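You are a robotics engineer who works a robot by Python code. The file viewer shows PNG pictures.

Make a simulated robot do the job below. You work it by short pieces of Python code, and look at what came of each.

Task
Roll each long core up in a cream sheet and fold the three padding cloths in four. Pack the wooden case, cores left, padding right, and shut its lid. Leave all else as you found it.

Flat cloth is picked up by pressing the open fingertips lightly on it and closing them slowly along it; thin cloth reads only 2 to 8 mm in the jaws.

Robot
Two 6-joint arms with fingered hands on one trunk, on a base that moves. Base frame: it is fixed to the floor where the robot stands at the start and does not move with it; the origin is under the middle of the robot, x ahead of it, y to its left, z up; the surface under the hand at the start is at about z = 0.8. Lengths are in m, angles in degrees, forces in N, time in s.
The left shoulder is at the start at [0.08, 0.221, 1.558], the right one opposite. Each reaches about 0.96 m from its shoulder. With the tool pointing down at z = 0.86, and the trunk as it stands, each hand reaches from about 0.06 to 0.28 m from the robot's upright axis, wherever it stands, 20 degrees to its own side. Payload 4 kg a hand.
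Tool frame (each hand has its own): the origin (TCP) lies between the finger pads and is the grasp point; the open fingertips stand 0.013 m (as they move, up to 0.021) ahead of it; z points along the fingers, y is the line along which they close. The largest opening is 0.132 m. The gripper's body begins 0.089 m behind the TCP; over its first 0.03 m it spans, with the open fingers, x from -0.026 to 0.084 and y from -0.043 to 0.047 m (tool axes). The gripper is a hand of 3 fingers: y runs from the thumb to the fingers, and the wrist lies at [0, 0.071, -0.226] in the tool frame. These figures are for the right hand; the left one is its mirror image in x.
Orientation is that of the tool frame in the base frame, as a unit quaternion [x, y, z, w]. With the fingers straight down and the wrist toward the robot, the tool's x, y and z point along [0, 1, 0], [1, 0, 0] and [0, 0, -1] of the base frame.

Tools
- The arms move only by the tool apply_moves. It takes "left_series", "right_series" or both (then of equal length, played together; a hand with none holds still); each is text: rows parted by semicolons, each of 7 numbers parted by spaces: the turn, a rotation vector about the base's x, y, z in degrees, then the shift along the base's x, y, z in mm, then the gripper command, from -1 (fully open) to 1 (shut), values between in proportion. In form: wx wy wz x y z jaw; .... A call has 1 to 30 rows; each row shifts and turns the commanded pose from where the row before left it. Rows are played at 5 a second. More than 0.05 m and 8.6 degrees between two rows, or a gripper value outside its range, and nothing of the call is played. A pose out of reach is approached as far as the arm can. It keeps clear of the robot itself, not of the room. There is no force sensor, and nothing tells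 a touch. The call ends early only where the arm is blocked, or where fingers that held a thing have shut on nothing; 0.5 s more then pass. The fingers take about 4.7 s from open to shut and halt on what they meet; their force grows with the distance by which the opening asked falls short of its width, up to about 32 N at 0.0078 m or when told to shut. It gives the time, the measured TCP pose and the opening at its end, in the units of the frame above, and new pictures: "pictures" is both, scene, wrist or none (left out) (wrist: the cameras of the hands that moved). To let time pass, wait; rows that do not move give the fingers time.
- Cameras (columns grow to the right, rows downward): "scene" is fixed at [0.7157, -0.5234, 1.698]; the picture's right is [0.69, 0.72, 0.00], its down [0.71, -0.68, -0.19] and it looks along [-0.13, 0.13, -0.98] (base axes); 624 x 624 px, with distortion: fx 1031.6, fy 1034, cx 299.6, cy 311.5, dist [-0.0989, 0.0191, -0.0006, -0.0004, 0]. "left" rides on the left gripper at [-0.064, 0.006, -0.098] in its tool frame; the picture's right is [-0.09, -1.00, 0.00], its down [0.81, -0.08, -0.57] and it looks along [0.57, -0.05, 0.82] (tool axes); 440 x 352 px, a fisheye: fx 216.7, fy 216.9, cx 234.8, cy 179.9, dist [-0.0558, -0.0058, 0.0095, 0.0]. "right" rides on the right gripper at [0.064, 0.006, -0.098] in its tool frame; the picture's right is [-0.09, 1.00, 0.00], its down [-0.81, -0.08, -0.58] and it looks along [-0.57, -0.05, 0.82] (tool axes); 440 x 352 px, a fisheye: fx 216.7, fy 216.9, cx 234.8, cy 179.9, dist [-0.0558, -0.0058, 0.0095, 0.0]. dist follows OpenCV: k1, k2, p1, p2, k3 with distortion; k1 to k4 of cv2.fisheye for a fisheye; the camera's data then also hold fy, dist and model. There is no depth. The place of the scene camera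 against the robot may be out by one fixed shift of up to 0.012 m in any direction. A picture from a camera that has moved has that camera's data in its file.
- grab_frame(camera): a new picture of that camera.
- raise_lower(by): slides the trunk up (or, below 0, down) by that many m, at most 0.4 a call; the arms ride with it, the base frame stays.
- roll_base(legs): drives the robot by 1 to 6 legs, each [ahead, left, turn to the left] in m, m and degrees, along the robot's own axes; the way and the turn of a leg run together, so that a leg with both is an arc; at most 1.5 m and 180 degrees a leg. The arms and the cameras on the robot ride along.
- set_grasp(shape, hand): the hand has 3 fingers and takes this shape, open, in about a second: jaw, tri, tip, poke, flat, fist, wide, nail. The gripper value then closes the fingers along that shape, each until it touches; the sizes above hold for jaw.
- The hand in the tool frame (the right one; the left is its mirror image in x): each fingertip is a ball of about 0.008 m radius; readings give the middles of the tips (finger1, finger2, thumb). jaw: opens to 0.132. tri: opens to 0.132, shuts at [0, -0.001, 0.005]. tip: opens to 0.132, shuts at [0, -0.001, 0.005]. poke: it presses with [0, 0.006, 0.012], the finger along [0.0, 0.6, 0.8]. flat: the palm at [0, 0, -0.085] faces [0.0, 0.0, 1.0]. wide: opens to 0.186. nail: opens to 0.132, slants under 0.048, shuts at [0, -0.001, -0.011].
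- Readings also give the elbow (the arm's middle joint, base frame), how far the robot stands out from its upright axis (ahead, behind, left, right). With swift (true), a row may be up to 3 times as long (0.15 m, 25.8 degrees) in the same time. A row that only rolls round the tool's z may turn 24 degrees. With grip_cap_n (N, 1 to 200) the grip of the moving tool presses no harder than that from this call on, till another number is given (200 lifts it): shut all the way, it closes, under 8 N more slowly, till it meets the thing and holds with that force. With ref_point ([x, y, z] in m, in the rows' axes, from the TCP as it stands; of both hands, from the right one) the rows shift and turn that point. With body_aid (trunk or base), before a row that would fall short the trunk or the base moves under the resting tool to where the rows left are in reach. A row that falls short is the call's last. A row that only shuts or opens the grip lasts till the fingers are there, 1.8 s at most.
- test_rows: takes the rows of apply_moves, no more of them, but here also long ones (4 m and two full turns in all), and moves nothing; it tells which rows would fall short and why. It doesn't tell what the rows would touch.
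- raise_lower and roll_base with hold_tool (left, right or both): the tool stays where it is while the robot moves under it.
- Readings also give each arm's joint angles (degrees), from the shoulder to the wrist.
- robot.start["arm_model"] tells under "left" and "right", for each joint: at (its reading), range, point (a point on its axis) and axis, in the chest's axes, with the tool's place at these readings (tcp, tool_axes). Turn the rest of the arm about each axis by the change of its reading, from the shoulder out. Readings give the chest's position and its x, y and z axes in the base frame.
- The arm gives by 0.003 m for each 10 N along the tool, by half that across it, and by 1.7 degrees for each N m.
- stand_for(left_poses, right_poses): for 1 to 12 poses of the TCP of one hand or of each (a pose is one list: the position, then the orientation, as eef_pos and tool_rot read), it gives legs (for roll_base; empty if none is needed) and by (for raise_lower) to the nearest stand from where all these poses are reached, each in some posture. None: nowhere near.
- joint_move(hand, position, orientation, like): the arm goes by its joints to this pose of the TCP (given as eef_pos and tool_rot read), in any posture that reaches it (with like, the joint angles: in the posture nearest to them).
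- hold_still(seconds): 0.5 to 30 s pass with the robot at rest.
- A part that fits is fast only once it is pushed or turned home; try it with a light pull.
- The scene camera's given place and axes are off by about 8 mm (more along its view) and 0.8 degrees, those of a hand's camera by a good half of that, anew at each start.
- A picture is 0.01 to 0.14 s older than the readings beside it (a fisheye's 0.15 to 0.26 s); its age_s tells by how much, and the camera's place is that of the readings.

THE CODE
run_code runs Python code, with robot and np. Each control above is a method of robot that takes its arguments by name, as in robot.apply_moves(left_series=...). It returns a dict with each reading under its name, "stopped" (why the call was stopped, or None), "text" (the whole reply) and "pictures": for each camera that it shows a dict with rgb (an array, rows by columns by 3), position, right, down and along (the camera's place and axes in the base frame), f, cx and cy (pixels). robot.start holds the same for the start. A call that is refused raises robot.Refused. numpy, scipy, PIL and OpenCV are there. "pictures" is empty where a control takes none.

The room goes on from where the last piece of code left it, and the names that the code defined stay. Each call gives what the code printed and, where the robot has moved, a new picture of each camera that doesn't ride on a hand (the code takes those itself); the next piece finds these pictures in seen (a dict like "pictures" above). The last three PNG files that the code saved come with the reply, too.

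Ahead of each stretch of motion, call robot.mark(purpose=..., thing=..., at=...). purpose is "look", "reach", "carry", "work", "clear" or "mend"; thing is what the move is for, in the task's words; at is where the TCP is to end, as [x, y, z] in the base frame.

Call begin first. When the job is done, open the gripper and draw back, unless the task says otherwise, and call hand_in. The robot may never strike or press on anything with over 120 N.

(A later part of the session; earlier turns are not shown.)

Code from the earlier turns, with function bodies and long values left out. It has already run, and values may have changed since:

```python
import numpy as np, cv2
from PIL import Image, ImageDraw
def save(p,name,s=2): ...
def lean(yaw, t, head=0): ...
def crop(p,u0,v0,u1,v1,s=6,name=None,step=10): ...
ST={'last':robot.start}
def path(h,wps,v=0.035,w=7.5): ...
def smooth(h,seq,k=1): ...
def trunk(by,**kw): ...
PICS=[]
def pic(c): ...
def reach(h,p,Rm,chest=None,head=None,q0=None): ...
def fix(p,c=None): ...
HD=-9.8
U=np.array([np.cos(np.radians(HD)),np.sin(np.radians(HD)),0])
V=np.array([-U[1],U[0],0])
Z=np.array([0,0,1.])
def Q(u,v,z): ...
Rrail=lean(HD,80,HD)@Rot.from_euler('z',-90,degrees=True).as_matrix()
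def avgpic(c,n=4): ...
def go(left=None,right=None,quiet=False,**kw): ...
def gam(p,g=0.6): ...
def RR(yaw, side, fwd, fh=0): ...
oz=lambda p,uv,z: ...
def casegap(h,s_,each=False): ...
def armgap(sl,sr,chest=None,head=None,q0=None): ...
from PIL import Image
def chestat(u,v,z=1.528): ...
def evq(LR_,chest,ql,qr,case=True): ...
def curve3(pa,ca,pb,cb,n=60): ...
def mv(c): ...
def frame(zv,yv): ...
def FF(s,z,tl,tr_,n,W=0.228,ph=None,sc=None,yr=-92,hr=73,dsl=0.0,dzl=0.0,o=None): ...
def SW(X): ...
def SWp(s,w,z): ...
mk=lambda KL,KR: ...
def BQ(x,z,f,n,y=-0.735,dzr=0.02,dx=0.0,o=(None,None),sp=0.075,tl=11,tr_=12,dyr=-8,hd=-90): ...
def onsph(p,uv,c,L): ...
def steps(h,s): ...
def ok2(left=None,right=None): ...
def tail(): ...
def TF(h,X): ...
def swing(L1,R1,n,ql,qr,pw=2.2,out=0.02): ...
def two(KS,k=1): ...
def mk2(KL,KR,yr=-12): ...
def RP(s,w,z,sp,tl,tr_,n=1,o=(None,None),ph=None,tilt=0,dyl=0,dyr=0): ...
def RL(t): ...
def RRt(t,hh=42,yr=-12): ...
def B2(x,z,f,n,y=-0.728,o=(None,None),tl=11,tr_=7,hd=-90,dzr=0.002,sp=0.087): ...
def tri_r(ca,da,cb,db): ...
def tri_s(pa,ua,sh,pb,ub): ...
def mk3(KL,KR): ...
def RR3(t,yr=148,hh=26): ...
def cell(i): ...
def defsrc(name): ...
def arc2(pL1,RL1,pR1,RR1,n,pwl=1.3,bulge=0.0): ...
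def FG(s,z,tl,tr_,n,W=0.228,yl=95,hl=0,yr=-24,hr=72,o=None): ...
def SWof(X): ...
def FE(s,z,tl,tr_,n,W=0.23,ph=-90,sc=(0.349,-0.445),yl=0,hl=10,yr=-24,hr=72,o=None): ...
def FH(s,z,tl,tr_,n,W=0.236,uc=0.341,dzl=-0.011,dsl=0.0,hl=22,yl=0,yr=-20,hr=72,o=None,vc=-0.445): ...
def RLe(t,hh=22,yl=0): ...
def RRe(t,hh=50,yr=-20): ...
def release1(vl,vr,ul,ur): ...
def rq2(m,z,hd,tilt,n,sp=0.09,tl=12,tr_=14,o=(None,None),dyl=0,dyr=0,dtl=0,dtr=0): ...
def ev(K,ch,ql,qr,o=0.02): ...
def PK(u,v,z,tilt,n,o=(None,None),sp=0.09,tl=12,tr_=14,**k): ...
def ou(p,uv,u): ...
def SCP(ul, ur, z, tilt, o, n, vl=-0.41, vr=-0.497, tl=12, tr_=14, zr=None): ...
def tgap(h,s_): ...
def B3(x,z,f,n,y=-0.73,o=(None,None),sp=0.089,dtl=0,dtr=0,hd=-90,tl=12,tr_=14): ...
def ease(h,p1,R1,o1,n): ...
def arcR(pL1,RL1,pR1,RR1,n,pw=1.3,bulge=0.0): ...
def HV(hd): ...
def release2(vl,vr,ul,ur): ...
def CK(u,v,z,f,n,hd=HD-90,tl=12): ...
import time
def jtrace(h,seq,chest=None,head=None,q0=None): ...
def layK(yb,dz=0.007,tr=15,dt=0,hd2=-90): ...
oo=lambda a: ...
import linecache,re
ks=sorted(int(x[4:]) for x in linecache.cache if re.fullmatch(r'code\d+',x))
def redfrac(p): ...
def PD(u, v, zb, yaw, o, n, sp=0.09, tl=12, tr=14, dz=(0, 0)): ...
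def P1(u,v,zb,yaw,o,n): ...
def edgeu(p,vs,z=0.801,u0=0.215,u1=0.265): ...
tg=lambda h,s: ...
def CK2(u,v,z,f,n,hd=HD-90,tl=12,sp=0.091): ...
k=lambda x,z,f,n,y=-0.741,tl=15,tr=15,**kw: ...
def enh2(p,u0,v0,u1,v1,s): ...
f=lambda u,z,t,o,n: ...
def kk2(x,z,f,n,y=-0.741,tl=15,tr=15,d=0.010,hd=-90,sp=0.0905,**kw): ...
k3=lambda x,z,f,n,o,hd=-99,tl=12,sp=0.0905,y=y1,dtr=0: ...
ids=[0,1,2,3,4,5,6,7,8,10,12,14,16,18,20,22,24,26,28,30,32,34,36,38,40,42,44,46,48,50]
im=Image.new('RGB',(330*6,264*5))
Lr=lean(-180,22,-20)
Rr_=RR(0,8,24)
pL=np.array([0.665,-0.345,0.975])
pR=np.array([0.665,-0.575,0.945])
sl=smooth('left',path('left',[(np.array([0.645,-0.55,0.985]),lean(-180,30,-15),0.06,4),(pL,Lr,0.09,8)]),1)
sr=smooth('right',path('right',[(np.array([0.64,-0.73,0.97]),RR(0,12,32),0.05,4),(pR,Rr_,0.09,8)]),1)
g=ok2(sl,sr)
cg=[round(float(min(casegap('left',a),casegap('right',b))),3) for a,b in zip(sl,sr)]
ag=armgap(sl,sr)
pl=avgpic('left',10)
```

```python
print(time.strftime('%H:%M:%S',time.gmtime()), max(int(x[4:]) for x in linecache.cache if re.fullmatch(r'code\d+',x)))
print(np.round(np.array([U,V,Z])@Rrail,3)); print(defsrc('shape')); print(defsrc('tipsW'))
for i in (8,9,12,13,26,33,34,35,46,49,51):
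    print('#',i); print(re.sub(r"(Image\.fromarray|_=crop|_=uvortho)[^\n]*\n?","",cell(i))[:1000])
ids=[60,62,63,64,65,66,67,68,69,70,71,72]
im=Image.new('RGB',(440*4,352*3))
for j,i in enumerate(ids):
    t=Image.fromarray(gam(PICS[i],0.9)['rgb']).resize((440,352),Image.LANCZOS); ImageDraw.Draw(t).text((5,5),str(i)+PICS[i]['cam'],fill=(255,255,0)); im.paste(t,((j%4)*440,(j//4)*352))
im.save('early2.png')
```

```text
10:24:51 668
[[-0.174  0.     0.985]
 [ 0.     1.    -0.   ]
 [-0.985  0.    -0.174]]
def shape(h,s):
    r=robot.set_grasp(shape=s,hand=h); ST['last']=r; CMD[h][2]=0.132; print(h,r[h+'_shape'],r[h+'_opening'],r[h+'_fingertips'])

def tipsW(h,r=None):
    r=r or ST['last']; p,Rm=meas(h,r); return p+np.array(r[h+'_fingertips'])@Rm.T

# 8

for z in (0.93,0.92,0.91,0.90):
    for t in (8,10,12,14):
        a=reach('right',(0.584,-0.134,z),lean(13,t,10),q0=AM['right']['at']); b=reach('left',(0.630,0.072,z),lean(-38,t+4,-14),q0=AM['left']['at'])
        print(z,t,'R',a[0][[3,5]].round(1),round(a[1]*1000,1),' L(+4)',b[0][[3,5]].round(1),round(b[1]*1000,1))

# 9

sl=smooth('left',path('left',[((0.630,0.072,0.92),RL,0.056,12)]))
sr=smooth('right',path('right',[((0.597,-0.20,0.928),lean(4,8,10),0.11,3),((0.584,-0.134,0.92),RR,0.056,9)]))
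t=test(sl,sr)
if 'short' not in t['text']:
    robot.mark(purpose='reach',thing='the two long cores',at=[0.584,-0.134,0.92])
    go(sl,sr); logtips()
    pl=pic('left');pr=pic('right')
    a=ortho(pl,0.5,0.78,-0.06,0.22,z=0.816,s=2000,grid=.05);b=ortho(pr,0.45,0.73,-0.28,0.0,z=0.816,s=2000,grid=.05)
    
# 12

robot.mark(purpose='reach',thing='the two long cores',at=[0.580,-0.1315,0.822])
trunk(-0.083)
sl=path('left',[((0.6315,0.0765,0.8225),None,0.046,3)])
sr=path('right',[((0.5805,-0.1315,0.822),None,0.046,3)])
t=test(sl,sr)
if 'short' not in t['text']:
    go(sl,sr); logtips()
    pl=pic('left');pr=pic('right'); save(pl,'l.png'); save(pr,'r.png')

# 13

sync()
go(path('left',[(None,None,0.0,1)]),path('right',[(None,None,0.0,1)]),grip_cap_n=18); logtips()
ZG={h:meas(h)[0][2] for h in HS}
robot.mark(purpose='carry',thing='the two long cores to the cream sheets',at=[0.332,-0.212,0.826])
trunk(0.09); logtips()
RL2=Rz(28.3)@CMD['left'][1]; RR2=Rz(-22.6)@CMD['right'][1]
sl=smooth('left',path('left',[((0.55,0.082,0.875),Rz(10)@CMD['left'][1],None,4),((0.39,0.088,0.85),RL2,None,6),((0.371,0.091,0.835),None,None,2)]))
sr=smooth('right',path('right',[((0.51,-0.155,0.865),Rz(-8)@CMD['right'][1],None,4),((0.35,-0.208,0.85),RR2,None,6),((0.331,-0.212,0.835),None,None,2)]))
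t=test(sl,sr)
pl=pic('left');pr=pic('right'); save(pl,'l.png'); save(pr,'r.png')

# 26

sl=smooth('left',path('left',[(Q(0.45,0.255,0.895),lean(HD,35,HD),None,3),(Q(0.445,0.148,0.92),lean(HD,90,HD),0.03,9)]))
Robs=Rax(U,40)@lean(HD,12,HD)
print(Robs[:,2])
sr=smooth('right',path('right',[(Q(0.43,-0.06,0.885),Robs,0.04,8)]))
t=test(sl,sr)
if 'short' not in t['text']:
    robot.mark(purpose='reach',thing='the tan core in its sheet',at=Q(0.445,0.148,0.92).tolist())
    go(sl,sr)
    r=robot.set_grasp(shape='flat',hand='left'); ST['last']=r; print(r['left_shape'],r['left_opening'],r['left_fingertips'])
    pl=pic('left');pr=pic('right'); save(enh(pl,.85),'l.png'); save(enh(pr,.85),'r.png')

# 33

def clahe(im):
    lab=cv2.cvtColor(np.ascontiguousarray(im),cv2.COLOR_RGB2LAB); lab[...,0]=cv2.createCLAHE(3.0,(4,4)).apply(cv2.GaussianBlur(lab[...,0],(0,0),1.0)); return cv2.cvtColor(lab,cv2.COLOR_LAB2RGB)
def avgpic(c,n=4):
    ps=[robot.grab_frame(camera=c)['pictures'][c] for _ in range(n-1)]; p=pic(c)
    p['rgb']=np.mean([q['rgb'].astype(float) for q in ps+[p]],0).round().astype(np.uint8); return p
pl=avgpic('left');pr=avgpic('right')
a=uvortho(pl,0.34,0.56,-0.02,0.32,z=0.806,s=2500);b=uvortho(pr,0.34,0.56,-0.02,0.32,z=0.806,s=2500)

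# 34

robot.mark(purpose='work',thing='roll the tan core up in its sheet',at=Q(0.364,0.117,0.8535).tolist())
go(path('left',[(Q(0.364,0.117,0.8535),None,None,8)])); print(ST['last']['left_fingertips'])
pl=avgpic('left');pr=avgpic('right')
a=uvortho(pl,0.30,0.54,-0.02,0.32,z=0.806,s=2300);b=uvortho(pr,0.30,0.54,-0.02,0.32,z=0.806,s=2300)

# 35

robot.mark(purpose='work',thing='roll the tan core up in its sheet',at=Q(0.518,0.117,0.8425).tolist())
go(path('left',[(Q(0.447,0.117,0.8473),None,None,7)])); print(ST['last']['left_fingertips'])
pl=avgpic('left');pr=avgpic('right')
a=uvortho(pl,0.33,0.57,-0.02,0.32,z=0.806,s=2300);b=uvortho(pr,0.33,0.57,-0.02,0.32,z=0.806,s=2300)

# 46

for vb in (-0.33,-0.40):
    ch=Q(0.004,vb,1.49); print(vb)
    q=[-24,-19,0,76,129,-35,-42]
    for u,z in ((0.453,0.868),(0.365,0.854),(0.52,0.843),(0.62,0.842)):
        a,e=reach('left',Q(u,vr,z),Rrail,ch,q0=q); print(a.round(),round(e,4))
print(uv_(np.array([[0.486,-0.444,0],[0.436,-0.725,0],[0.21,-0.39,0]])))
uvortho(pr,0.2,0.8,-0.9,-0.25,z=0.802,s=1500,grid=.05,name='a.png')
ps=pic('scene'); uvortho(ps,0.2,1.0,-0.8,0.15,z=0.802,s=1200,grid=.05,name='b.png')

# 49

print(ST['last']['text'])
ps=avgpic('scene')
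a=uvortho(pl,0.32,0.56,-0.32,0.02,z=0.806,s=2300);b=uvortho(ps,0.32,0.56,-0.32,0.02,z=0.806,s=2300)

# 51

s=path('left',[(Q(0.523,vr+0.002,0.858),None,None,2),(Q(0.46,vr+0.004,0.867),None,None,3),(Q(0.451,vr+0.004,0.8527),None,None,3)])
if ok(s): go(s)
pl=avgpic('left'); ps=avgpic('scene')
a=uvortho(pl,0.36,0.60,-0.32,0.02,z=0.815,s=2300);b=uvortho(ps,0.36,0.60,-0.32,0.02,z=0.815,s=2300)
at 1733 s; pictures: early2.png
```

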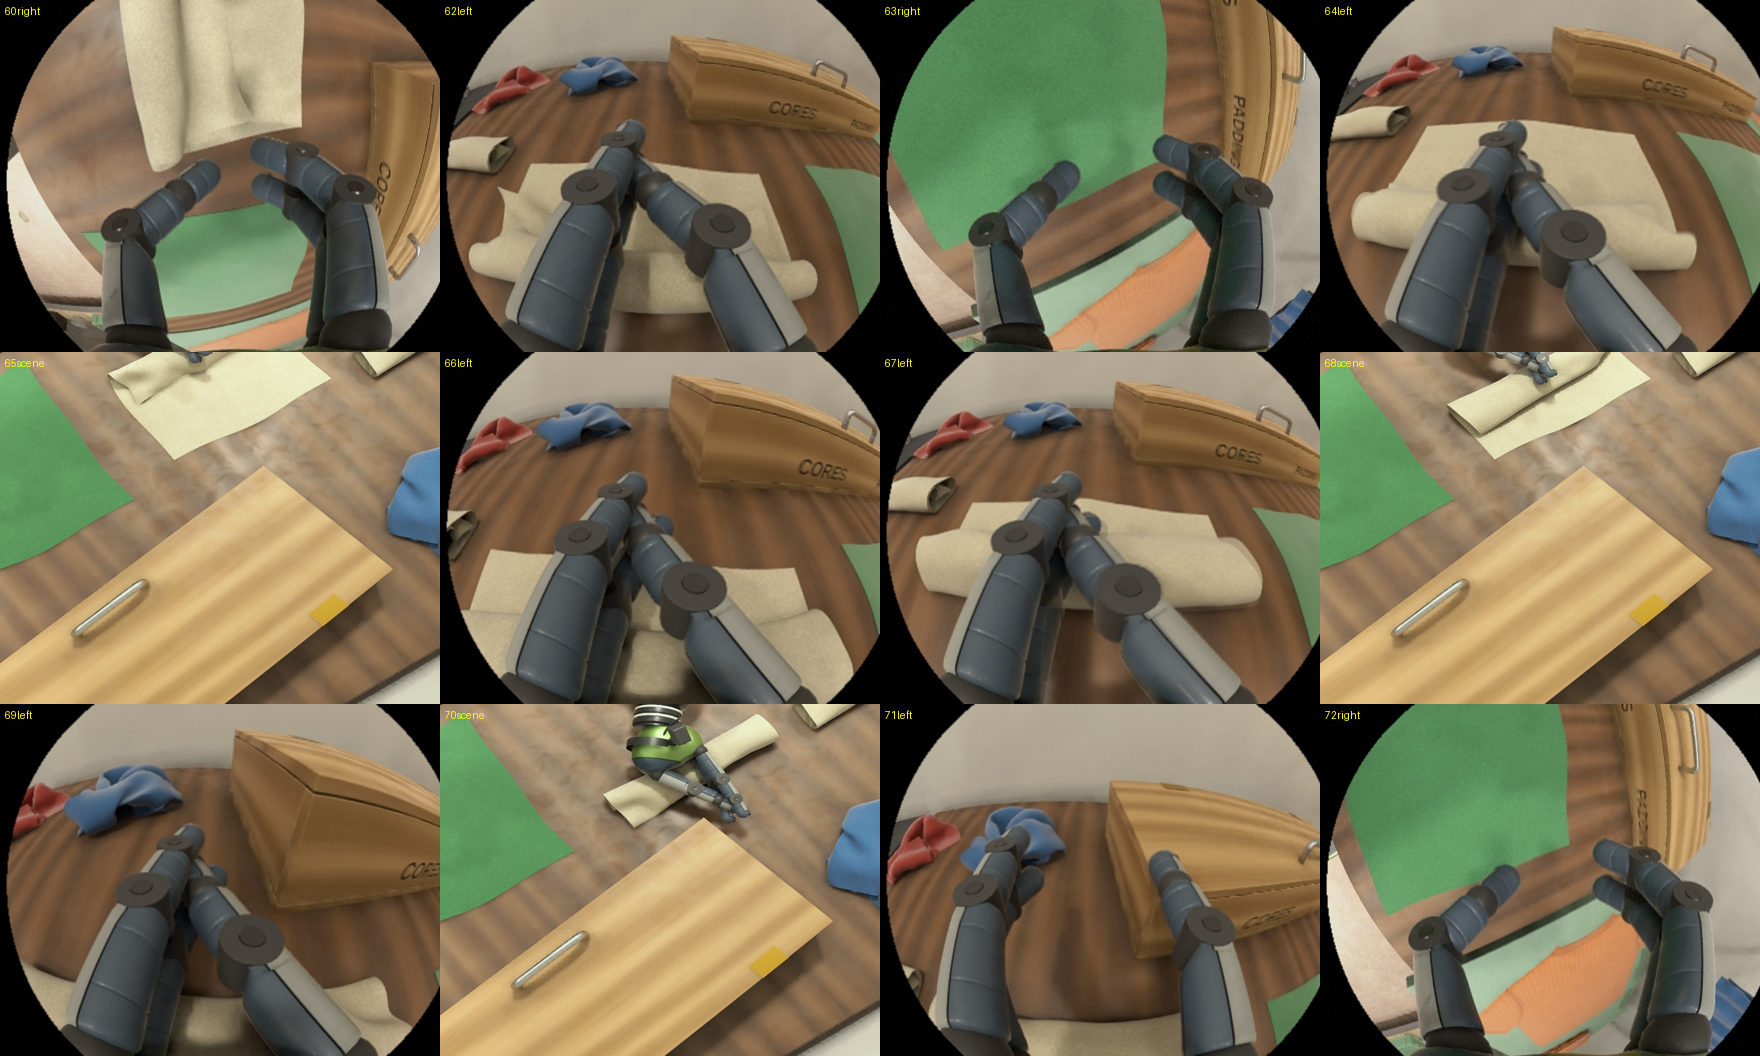

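```python
ch0=np.array(ST['last']['chest position']); ql,qr=ST['last']['left_joint angles'],ST['last']['right_joint angles']
GB=lambda x,z,f,n,o,y=-0.444,**kw: B3(x,z,f,n,y=y,tl=12,tr_=14,sp=0.088,o=oo(o),**kw)
for dc in (0,-0.02,-0.04):
    print('dc',dc)
    for K in (GB(0.655,0.90,16,1,0.058),GB(0.659,0.86,8,1,0.058),GB(0.660,0.828,5,1,0.058),GB(0.64,0.93,25,1,0.034)): ev(K,ch0+[0,0,dc],ql,qr,o=0.058)
RrailR=lean(HD-90,80,HD); print(np.round(np.array([U,V,Z])@RrailR,3))
for vb_,zc in ((-0.25,1.50),(-0.25,1.42),(-0.18,1.42),(-0.18,1.46)):
    ch=chestat(-0.03,vb_,zc); print(vb_,zc)
    for K in (PK(0.335,-0.31,0.819,5,1),PK(0.335,-0.31,0.87,18,1),PK(0.49,-0.31,0.819,5,1)): ev(K,ch,ql,qr,o=0.034)
    for u,z in ((0.345,0.853),(0.43,0.853),(0.59,0.841)):
        a,e=reach('right',Q(u,-0.31,z),RrailR,chest=ch,head=HD,q0=[24,-19,0,76,-129,-35,42]); print('  rail',np.round(a).astype(int).tolist(),round(e,4))
```

```text
dc 0
[-19, -12, 0, 98, -28, -33, -133] 0.000 [-22, 16, 0, 71, 17, -109, 8] 0.000 gap 0.019 case 0.014 0.014
[-16, -7, 0, 89, -18, -35, -140] 0.000 [-22, 26, 0, 50, 18, -105, 6] 0.000 gap 0.019 case 0.003 0.001
[-15, -5, 0, 82, -16, -33, -141] 0.000 [-21, 35, 0, 28, 17, -96, 2] 0.000 gap 0.019 case -0.002 -0.003
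[-23, -18, 0, 104, -45, -30, -117] 0.000 [-24, 8, 0, 87, 15, -108, 9] 0.000 gap 0.019 case 0.024 0.025
dc -0.02
[-19, -13, 0, 102, -25, -36, -136] 0.000 [-22, 16, 0, 75, 17, -113, 9] 0.000 gap 0.019 case 0.014 0.014
[-16, -8, 0, 93, -17, -38, -142] 0.000 [-22, 24, 0, 56, 18, -110, 7] 0.000 gap 0.019 case 0.003 0.001
[-15, -5, 0, 86, -15, -36, -143] 0.000 [-21, 30, 0, 39, 18, -103, 5] 0.000 gap 0.019 case -0.002 -0.003
[-23, -19, 0, 108, -42, -33, -121] 0.000 [-24, 8, 0, 91, 15, -111, 10] 0.000 gap 0.019 case 0.024 0.025
dc -0.04
[-19, -13, 0, 106, -24, -39, -138] 0.000 [-22, 16, 0, 79, 18, -115, 11] 0.005 gap 0.019 case 0.014 0.014
[-16, -9, 0, 97, -16, -42, -143] 0.000 [-22, 23, 0, 61, 19, -113, 9] 0.000 gap 0.019 case 0.003 0.001
[-15, -6, 0, 90, -14, -40, -144] 0.000 [-21, 28, 0, 47, 18, -108, 6] 0.000 gap 0.019 case -0.002 -0.003
[-23, -19, 0, 111, -39, -35, -125] 0.000 [-24, 8, 0, 94, 16, -114, 11] 0.000 gap 0.019 case 0.024 0.025
[[ 0.174 -0.     0.985]
 [ 0.    -1.    -0.   ]
 [ 0.985  0.    -0.174]]
-0.25 1.5
[-44, -14, 0, 95, -33, -44, -116] 0.000 [-10, -4, 0, 87, 18, -115, 7] 0.003 gap 0.021 case 0.000 0.003
[-51, -20, 0, 103, -52, -45, -101] 0.000 [-12, -13, 0, 105, 16, -111, 8] 0.000 gap 0.021 case 0.046 0.048
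[-28, 5, 0, 75, -19, -36, -137] 0.000 [-7, 22, 0, 52, 16, -109, 2] 0.000 gap 0.021 case 0.000 0.003
  rail [-65, -24, 0, 63, 164, -48, -103] 0.3042
  rail [-29, -16, 0, 68, 158, -31, -66] 0.0
  rail [-16, 11, 0, 37, 141, -41, -55] 0.0
-0.25 1.42
[-44, -16, 0, 110, -27, -55, -124] 0.000 [-10, -6, 0, 103, 21, -115, 13] 0.096 gap 0.021 case 0.000 0.003
[-51, -21, 0, 118, -44, -54, -114] 0.000 [-12, -13, 0, 118, 18, -115, 13] 0.065 gap 0.021 case 0.046 0.048
[-28, 3, 0, 91, -15, -50, -143] 0.000 [-7, 19, 0, 72, 18, -115, 7] 0.062 gap 0.021 case 0.000 0.003
  rail [-75, -31, 0, 75, 164, -45, -132] 0.4512
  rail [-29, -24, 0, 90, 143, -19, -50] 0.0
  rail [-16, -1, 0, 69, 118, -28, -28] 0.0
-0.18 1.42
[-53, -8, 0, 103, -32, -60, -116] 0.000 [2, -7, 0, 104, 13, -115, -2] 0.124 gap 0.021 case 0.000 0.003
[-60, -12, 0, 111, -47, -61, -108] 0.000 [2, -14, 0, 120, 13, -115, -3] 0.092 gap 0.021 case 0.046 0.048
[-36, 9, 0, 83, -22, -51, -132] 0.000 [1, 18, 0, 73, 13, -115, -3] 0.080 gap 0.021 case 0.000 0.003
  rail [-14, -37, 0, 97, 128, -34, -40] 0.0
  rail [-7, -27, 0, 92, 112, -36, -25] 0.0
  rail [-3, -3, 0, 71, 106, -39, -20] 0.0001
-0.18 1.46
[-53, -8, 0, 95, -35, -55, -111] 0.000 [2, -6, 0, 96, 12, -115, -4] 0.072 gap 0.021 case 0.000 0.003
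[-60, -12, 0, 104, -50, -57, -102] 0.000 [2, -14, 0, 113, 12, -115, -5] 0.042 gap 0.021 case 0.046 0.048
[-36, 10, 0, 76, -24, -44, -128] 0.000 [1, 19, 0, 64, 12, -115, -4] 0.028 gap 0.021 case 0.000 0.003
  rail [-14, -33, 0, 87, 134, -37, -48] 0.0
  rail [-7, -23, 0, 82, 120, -39, -35] 0.0
  rail [-3, 1, 0, 58, 116, -42, -32] 0.0
at 1733 s; pictures: none, as the robot has not moved
```

```python
for K in (GB(0.662,0.895,13,1,0.056),GB(0.664,0.86,4,1,0.056),GB(0.665,0.828,1,1,0.055),GB(0.67,0.828,1,1,0.034)): ev(K,ch0+[0,0,-0.005],ql,qr,o=K[0][2])
for ub,vb_,zc in ((-0.03,-0.16,1.528),(-0.01,-0.14,1.528),(-0.03,-0.16,1.51)):
    ch=chestat(ub,vb_,zc); print(ub,vb_,zc)
    for K in (PK(0.345,-0.31,0.819,6,1),PK(0.345,-0.31,0.87,20,1),PK(0.50,-0.31,0.819,3,1)): ev(K,ch,ql,qr,o=0.034)
    for u,z in ((0.35,0.89),(0.355,0.853),(0.44,0.853),(0.60,0.841)):
        a,e=reach('right',Q(u,-0.31,z),RrailR,chest=ch,head=HD,q0=[-7,-23,0,82,120,-39,-35]); print('  rail',np.round(a).astype(int).tolist(),round(e,4))
```

```text
[-17, -10, 0, 97, -22, -36, -138] 0.000 [-22, 20, 0, 66, 17, -111, 8] 0.000 gap 0.019 case 0.017 0.017
[-15, -5, 0, 89, -13, -40, -145] 0.000 [-21, 30, 0, 42, 18, -106, 6] 0.000 gap 0.019 case 0.010 0.009
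[-14, -2, 0, 81, -11, -38, -146] 0.000 [-21, 38, 0, 24, 18, -98, 2] 0.008 gap 0.019 case 0.002 0.003
[-13, -2, 0, 81, -11, -38, -147] 0.000 [-21, 45, 0, 10, 17, -92, 0] 0.017 gap 0.019 case 0.002 0.003
-0.03 -0.16 1.528
[-54, -2, 0, 78, -43, -46, -100] 0.000 [5, -3, 0, 80, 9, -113, -10] 0.000 gap 0.021 case 0.000 0.002
[-61, -7, 0, 87, -61, -51, -88] 0.000 [6, -13, 0, 100, 9, -109, -12] 0.000 gap 0.021 case 0.046 0.048
[-37, 18, 0, 52, -31, -33, -118] 0.000 [3, 30, 0, 33, 9, -102, -10] 0.000 gap 0.021 case 0.001 0.004
  rail [1, -30, 0, 78, 121, -50, -43] 0.0
  rail [1, -24, 0, 66, 125, -53, -50] 0.0
  rail [0, -14, 0, 60, 123, -51, -46] 0.0
  rail [0, 23, 0, 8, 132, -59, -61] 0.0106
-0.01 -0.14 1.528
[-59, -1, 0, 77, -45, -49, -95] 0.000 [9, -5, 0, 83, 6, -114, -14] 0.000 gap 0.021 case 0.000 0.002
[-66, -6, 0, 85, -61, -55, -85] 0.000 [11, -16, 0, 102, 7, -109, -17] 0.000 gap 0.021 case 0.046 0.048
[-41, 18, 0, 53, -34, -35, -113] 0.000 [6, 25, 0, 43, 7, -106, -12] 0.000 gap 0.021 case 0.001 0.004
  rail [19, -31, 0, 79, 105, -63, -38] 0.0
  rail [18, -26, 0, 67, 110, -64, -45] 0.0
  rail [8, -16, 0, 62, 116, -56, -43] 0.0
  rail [4, 17, 0, 18, 126, -59, -55] 0.0002
-0.03 -0.16 1.51
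[-54, -3, 0, 82, -41, -48, -103] 0.000 [5, -4, 0, 84, 9, -115, -9] 0.009 gap 0.021 case 0.000 0.002
[-61, -8, 0, 91, -58, -52, -92] 0.000 [6, -14, 0, 103, 9, -112, -11] 0.000 gap 0.021 case 0.046 0.048
[-37, 17, 0, 58, -29, -36, -121] 0.000 [3, 27, 0, 42, 9, -108, -9] 0.000 gap 0.021 case 0.001 0.004
  rail [1, -32, 0, 83, 119, -48, -40] 0.0
  rail [1, -27, 0, 72, 123, -51, -46] 0.0
  rail [0, -16, 0, 66, 120, -49, -41] 0.0001
  rail [0, 13, 0, 30, 125, -52, -49] 0.0
at 1733 s; pictures: none, as the robot has not moved
```

```python
robot.mark(purpose='mend',thing='roll B (take it out to roll it tight)',at=GB(0.665,0.828,1,1,0.055)[1][0].tolist())
sl,sr=two([GB(0.655,0.935,23,6,0.057)]); g=ok2(sl,sr); ag=armgap(sl,sr); print(ag)
if g and ag.min()>0.012:
    go(sl,sr); trunk(-0.022)
    sl,sr=two([GB(0.662,0.888,14,2,0.056),GB(0.664,0.862,6,3,0.056)]); g=ok2(sl,sr); cg=[round(float(min(casegap('left',a),casegap('right',b))),3) for a,b in zip(sl,sr)]; print(cg)
    if g and min(cg)>0.003: go(sl,sr)
    pl=avgpic('left',2); pr=avgpic('right',2)
    Image.fromarray(np.hstack([gam(pl,.8)['rgb'],gam(pr,.8)['rgb']])).resize((1760,704),Image.LANCZOS).save('b.png')
```

```text
6 rows: every row is in reach
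left fingertips at the last pose, as now bent (base frame): [[0.609, -0.389, 0.908], [0.608, -0.413, 0.911], [0.707, -0.401, 0.952]]
right fingertips at the last pose, as now bent (base frame): [[0.704, -0.474, 0.953], [0.707, -0.497, 0.948], [0.607, -0.486, 0.911]]
[0.12  0.099 0.079 0.059 0.039 0.019]
t 1734.4 stopped None base [0.1517, -0.4214, -9.6] chest z 1.5288
left [ 0.6547 -0.3996  0.9353] err mm [-0.3  0.4  0.3] ang 0.1 open 0.0536 q [-21, -17, 0, 105, -37, -31, -126]
right [ 0.6543 -0.4869  0.935 ] err mm [-0.7  1.1  0. ] ang 0.4 open 0.0538 q [-24, 11, 0, 85, 15, -110, 10]
t 1735.3 stopped None base [0.1518, -0.4214, -9.6] chest z 1.5067
left [ 0.6548 -0.4001  0.9128] err mm [0. 0. 0.] ang 0.0 open 0.0566 q [-21, -17, 0, 105, -37, -31, -126]
right [ 0.6553 -0.487   0.9133] err mm [0. 0. 0.] ang 0.0 open 0.0563 q [-24, 11, 0, 85, 15, -110, 10]
5 rows: every row is in reach
left fingertips at the last pose, as now bent (base frame): [[0.628, -0.389, 0.851], [0.629, -0.413, 0.856], [0.701, -0.401, 0.862]]
right fingertips at the last pose, as now bent (base frame): [[0.7, -0.475, 0.863], [0.701, -0.498, 0.858], [0.627, -0.487, 0.854]]
[0.015, 0.012, 0.009, 0.009, 0.008]
t 1736.8 stopped None base [0.1518, -0.4214, -9.6] chest z 1.507
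left [ 0.6637 -0.4004  0.8627] err mm [-0.3 -0.4  0.7] ang 0.2 open 0.0563 q [-15, -8, 0, 95, -14, -41, -145]
right [ 0.6639 -0.4876  0.8616] err mm [-0.1  0.4 -0.4] ang 0.4 open 0.0556 q [-22, 25, 0, 55, 19, -111, 8]
at 1737 s; pictures: scene, b.png
```

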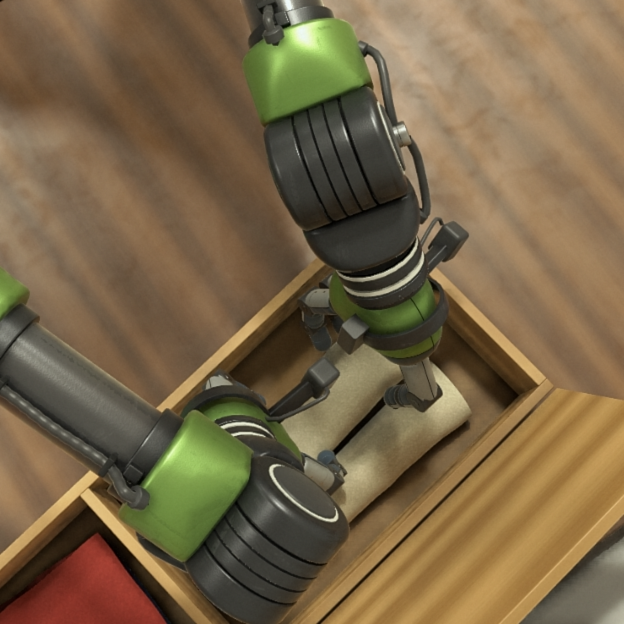

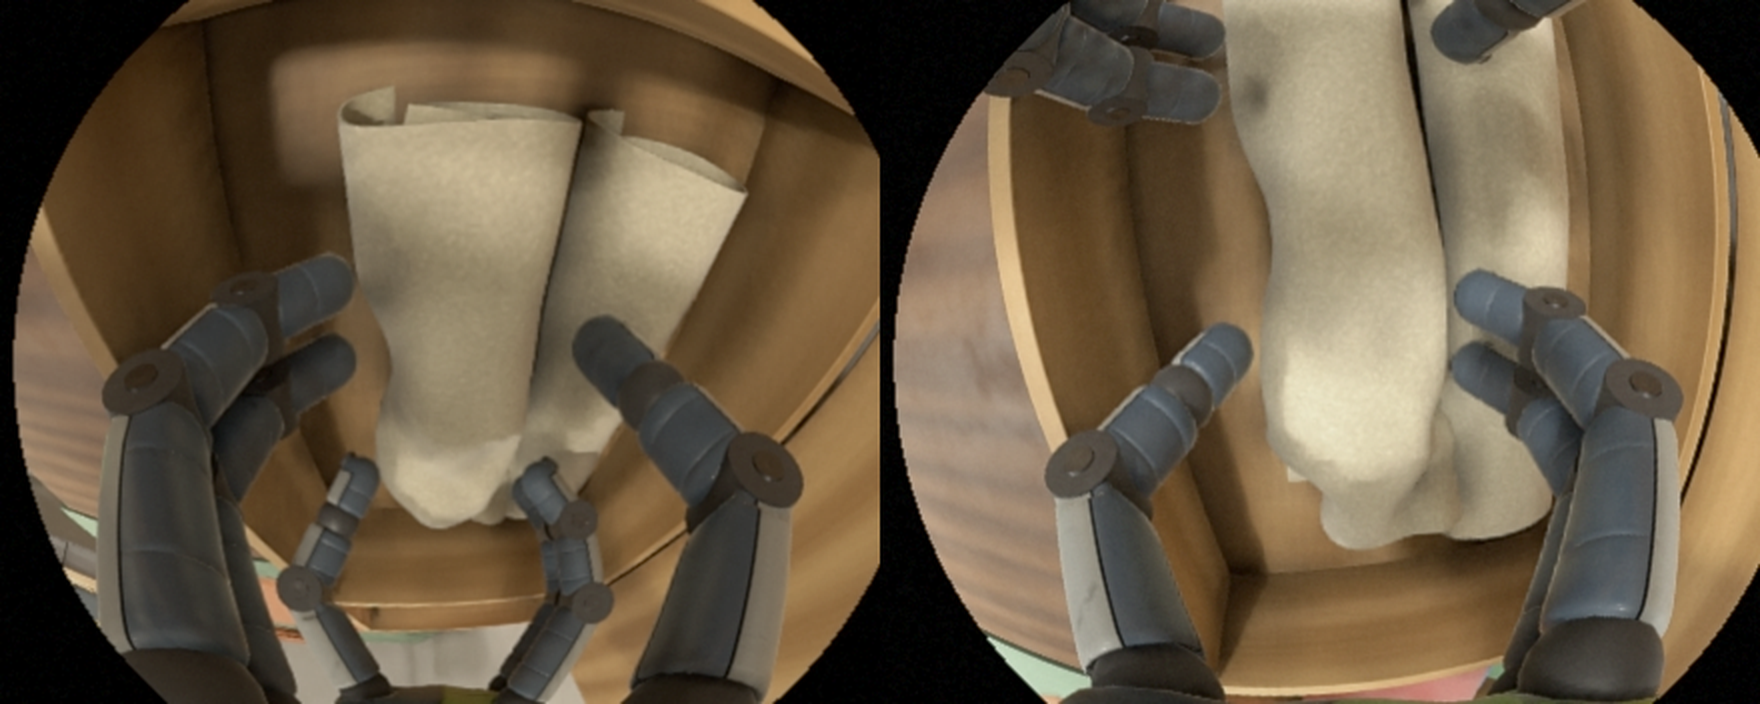

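```python
gl=[oz(fix(pl),uv,0.83).round(3) for uv in [(282,100),(274,140),(268,175),(178,125),(190,165)]]; gr=[oz(fix(pr),uv,0.83).round(3) for uv in [(268,40),(280,110),(284,150),(283,185),(193,140),(190,190)]]
print(gl); print(gr)
def sh(K,dl,dr): return (K[0][0]+[dl,0,0],)+K[0][1:],(K[1][0]+[dr,0,0],)+K[1][1:]
KS=[sh(GB(0.6635,0.845,2,2,0.054),-0.002,0),sh(GB(0.6635,0.829,1,3,0.054),-0.002,0),sh(GB(0.666,0.8285,1,5,0.034),-0.001,0),sh(GB(0.666,0.8285,1,7,0.0),-0.001,0),sh(GB(0.666,0.8285,1,1,0.0),-0.001,0)]
sl=path('left',[k_[0] for k_ in KS]); sr=path('right',[k_[1] for k_ in KS])
g=ok2(sl,sr); cg=[round(float(min(casegap('left',a),casegap('right',b))),3) for a,b in zip(sl,sr)]; print(cg)
```

```text
[array([ 0.692, -0.375,  0.83 ]), array([ 0.693, -0.404,  0.83 ]), array([ 0.696, -0.438,  0.83 ]), array([ 0.632, -0.394,  0.83 ]), array([ 0.638, -0.427,  0.83 ])]
[array([ 0.695, -0.408,  0.83 ]), array([ 0.698, -0.457,  0.83 ]), array([ 0.7  , -0.485,  0.83 ]), array([ 0.699, -0.511,  0.83 ]), array([ 0.64 , -0.472,  0.83 ]), array([ 0.633, -0.507,  0.83 ])]
18 rows: every row is in reach
left fingertips at the last pose, as now bent (base frame): [[0.629, -0.389, 0.821], [0.629, -0.413, 0.826], [0.702, -0.401, 0.826]]
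right fingertips at the last pose, as now bent (base frame): [[0.701, -0.475, 0.827], [0.702, -0.498, 0.821], [0.629, -0.487, 0.824]]
[0.008, 0.007, 0.005, 0.004, 0.003, 0.003, 0.003, 0.003, 0.003, 0.003, 0.003, 0.003, 0.003, 0.003, 0.003, 0.003, 0.003, 0.003]
at 1737 s; pictures: scene
```

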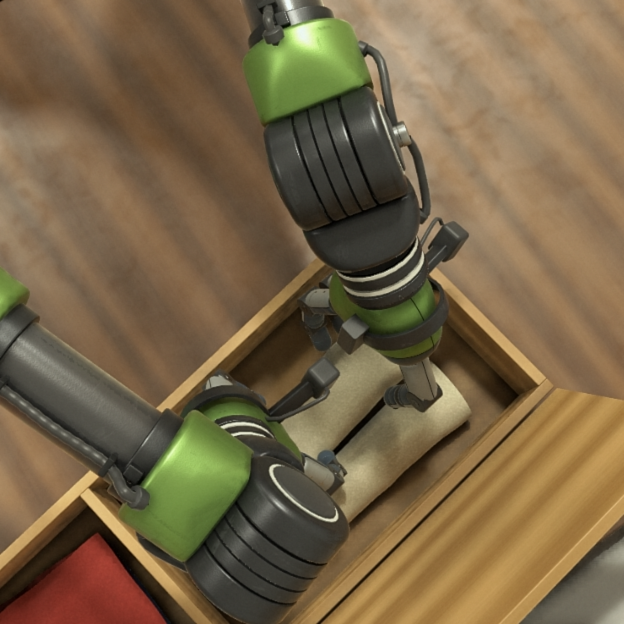

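```python
r=go(sl,sr,grip_cap_n=24); print(ST['last']['left_fingertips'],ST['last']['right_fingertips'])
pl1=pic('left'); pr1=pic('right')
if not r['bad'] and min(ST['last']['left_opening'],ST['last']['right_opening'])>0.02:
    sl,sr=two([sh(GB(0.664,0.842,2,3,0.0),-0.001,0),sh(GB(0.66,0.872,9,3,0.0),-0.001,0)])
    if ok2(sl,sr): go(sl,sr)
pl=pic('left'); pr=pic('right')
Image.fromarray(np.vstack([np.hstack([gam(pl1,.8)['rgb'],gam(pr1,.8)['rgb']]),np.hstack([gam(pl,.8)['rgb'],gam(pr,.8)['rgb']])])).resize((1760,1408),Image.LANCZOS).save('b.png')
```

```text
t 1742.9 stopped None base [0.1517, -0.4214, -9.6] chest z 1.507
left [ 0.6646 -0.3993  0.8288] err mm [-0.4  0.7  0.3] ang 0.3 open 0.0358 q [-14, -4, 0, 87, -10, -41, -147]
right [ 0.6672 -0.4869  0.8308] err mm [1.2 1.1 2.3] ang 0.4 open 0.037 q [-21, 36, 0, 30, 19, -103, 4]
[[-0.0122, 0.0254, 0.0047], [0.012, 0.024, 0.0047], [0.0001, -0.0249, 0.0033]] [[0.0117, 0.0251, 0.0044], [-0.0115, 0.0261, 0.0048], [0.0001, -0.024, 0.0014]]
6 rows: every row is in reach
left fingertips at the last pose, as now bent (base frame): [[0.637, -0.389, 0.861], [0.636, -0.412, 0.867], [0.684, -0.4, 0.873]]
right fingertips at the last pose, as now bent (base frame): [[0.684, -0.475, 0.874], [0.685, -0.498, 0.868], [0.635, -0.487, 0.866]]
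t 1746.2 stopped None base [0.1517, -0.4214, -9.6] chest z 1.507
left [ 0.6583 -0.3998  0.8715] err mm [-0.7  0.2 -0.5] ang 0.2 open 0.0348 q [-16, -10, 0, 98, -17, -39, -142]
right [ 0.6602 -0.4872  0.8721] err mm [0.2 0.8 0.1] ang 0.3 open 0.0157 q [-22, 22, 0, 62, 19, -112, 9]
at 1747 s; pictures: scene, b.png
```

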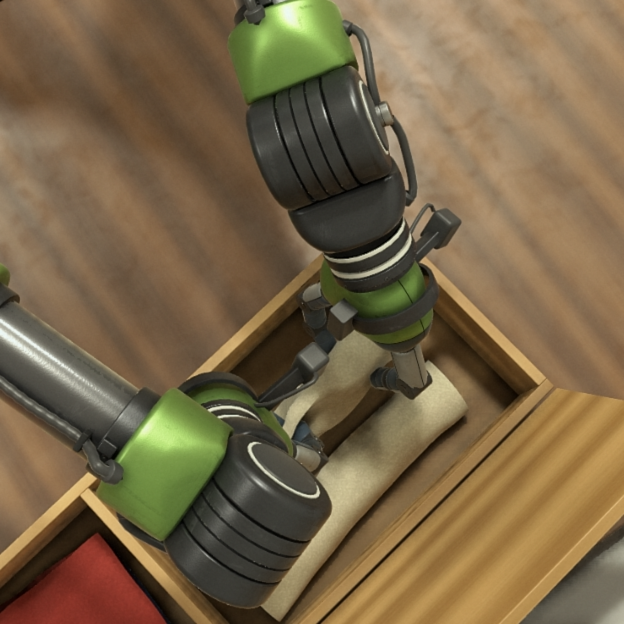

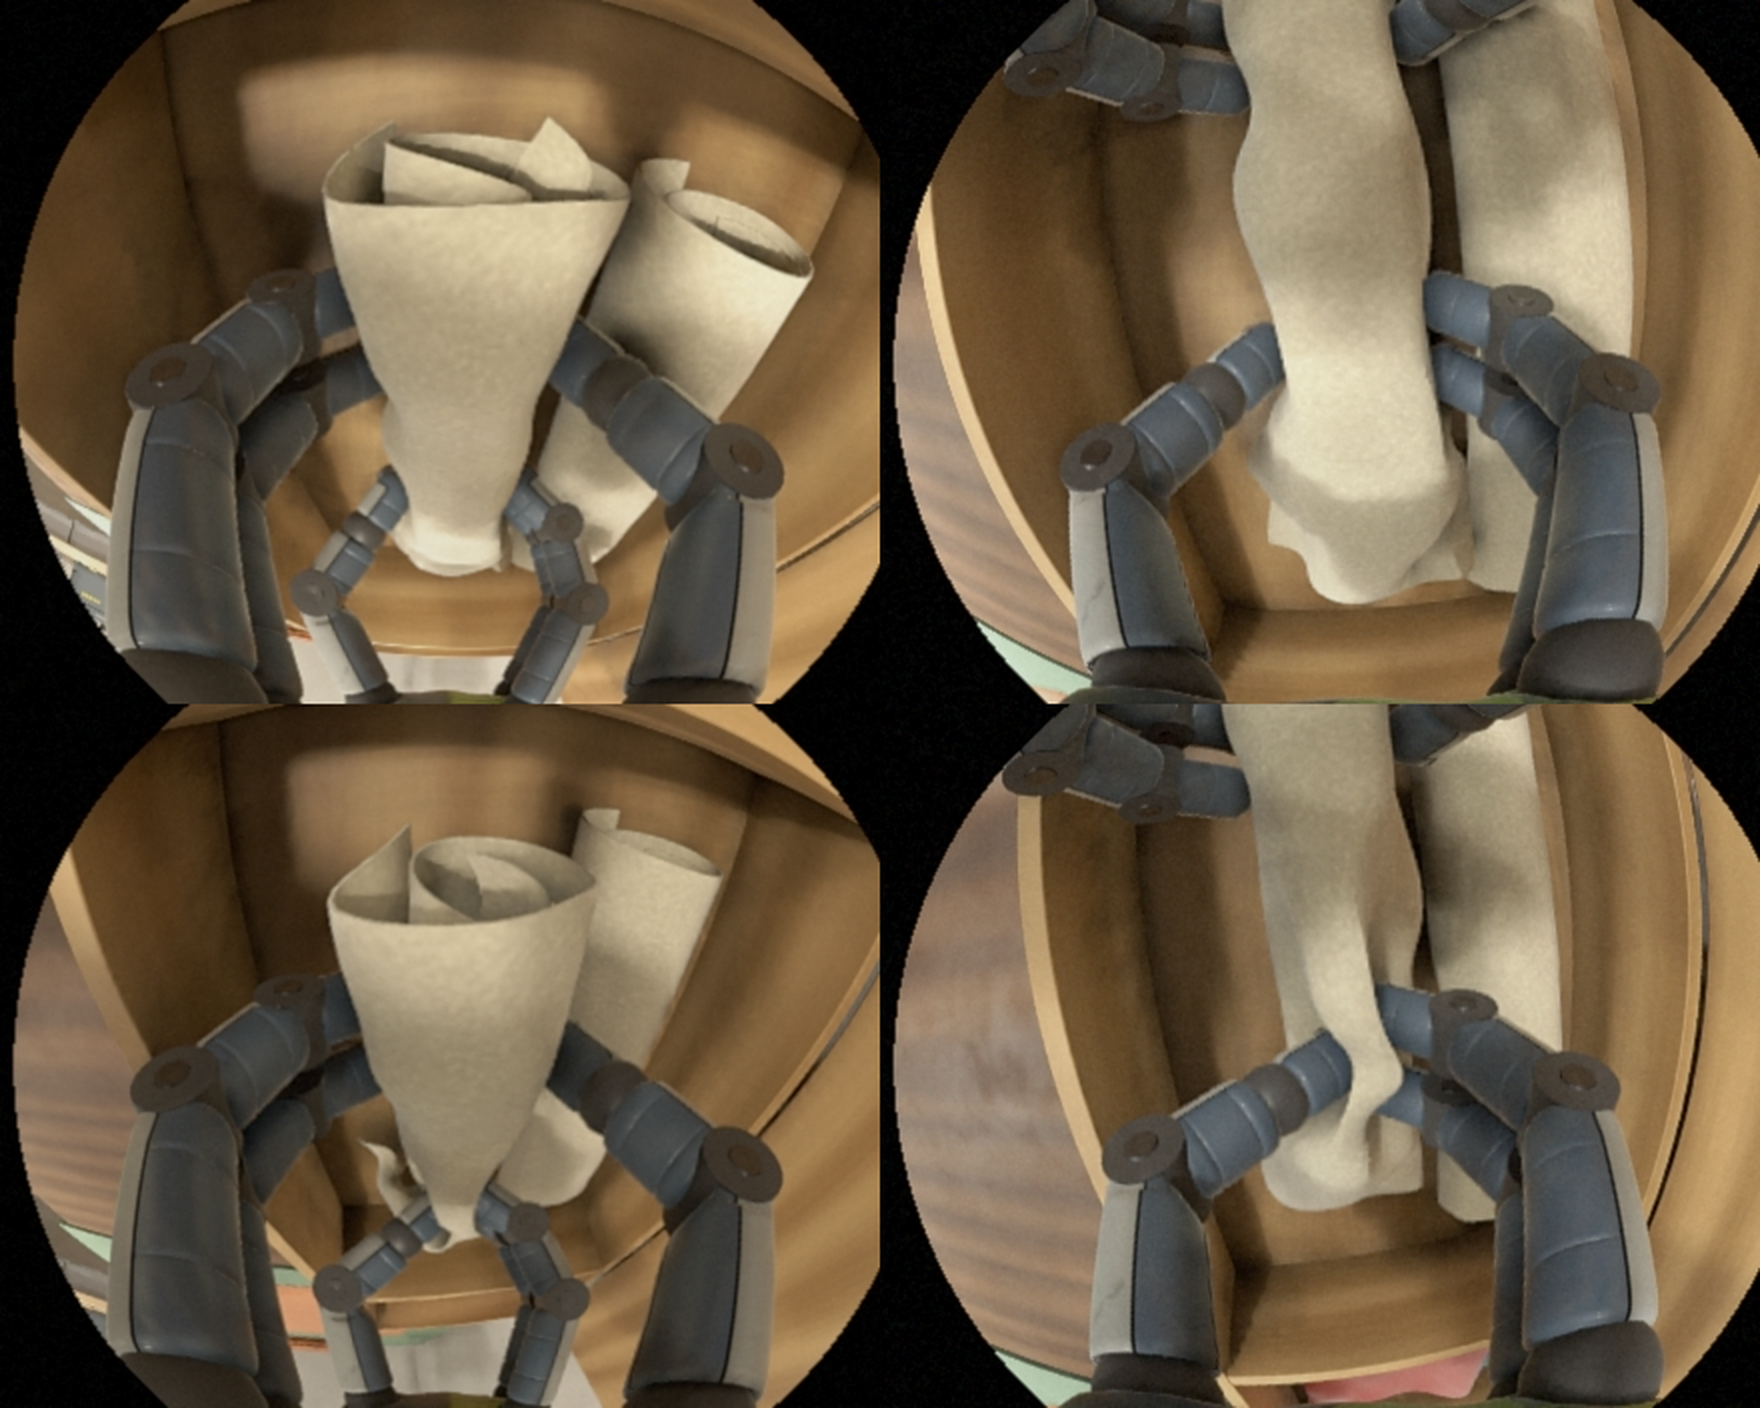

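```python
def G2(x,z,f,n,ol,orr,dl=-0.001,dr=0.0):
    L,R=sh(GB(x,z,f,n,0.0),dl,dr); return L[:2]+(ol,n),R[:2]+(orr,n)
KS=[G2(0.663,0.85,3,2,0.0,0.0),G2(0.664,0.834,1,3,0.0,0.014),G2(0.664,0.832,1,3,0.034,0.032),G2(0.664,0.832,1,5,0.052,0.054),G2(0.664,0.8252,1,3,0.052,0.054)]
sl=path('left',[k_[0] for k_ in KS]); sr=path('right',[k_[1] for k_ in KS])
g=ok2(sl,sr); cg=[round(float(min(casegap('left',a[:2]+(max(a[2],0.034),)),casegap('right',b))),3) for a,b in zip(sl,sr)]; print(cg)
if g:
    go(sl,sr); print(ST['last']['left_fingertips'],ST['last']['right_fingertips'])
    pl=pic('left'); pr=pic('right')
    Image.fromarray(np.hstack([gam(pl,.8)['rgb'],gam(pr,.8)['rgb']])).resize((1760,704),Image.LANCZOS).save('b.png')
p4=PICS[4]; crop(p4,440,0,624,200,5,'a.png')
```

```text
16 rows: every row is in reach
left fingertips at the last pose, as now bent (base frame): [[0.638, -0.389, 0.817], [0.645, -0.412, 0.824], [0.681, -0.4, 0.824]]
right fingertips at the last pose, as now bent (base frame): [[0.671, -0.476, 0.825], [0.67, -0.499, 0.819], [0.658, -0.488, 0.825]]
[0.014, 0.013, 0.012, 0.012, 0.008, 0.008, 0.007, 0.006, 0.006, 0.006, 0.006, 0.006, 0.006, 0.004, 0.001, -0.001]
!!!! STOPPED/SHORT stopped in row 8 (right hand): the arm was blocked; the commanded pose is now the measured one ['stopped in row 8 (right hand): the arm was blocked; the commanded pose is now the measured one']
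t 1753.3 stopped stopped in row 8 (right hand): the arm was blocked; the commanded pose is now the measured one base [0.152, -0.4214, -9.6] chest z 1.5061
left [ 0.6675 -0.4006  0.8428] err mm [ 4.5 -0.6 17.6] ang 0.6 open 0.0403 q [-14, -5, 0, 90, -10, -43, -148]
right [ 0.6761 -0.4867  0.8524] err mm [12.1  1.3 27.2] ang 0.7 open 0.0343 q [-21, 34, 0, 37, 19, -108, 6]
[[-0.0122, 0.0281, 0.0058], [0.0125, 0.0295, 0.0064], [-0.0001, -0.0318, 0.0044]] [[0.0118, 0.0222, 0.0061], [-0.0117, 0.0236, 0.0062], [0.0004, -0.0363, 0.0069]]
at 1754 s; pictures: scene, b.png, a.png
```

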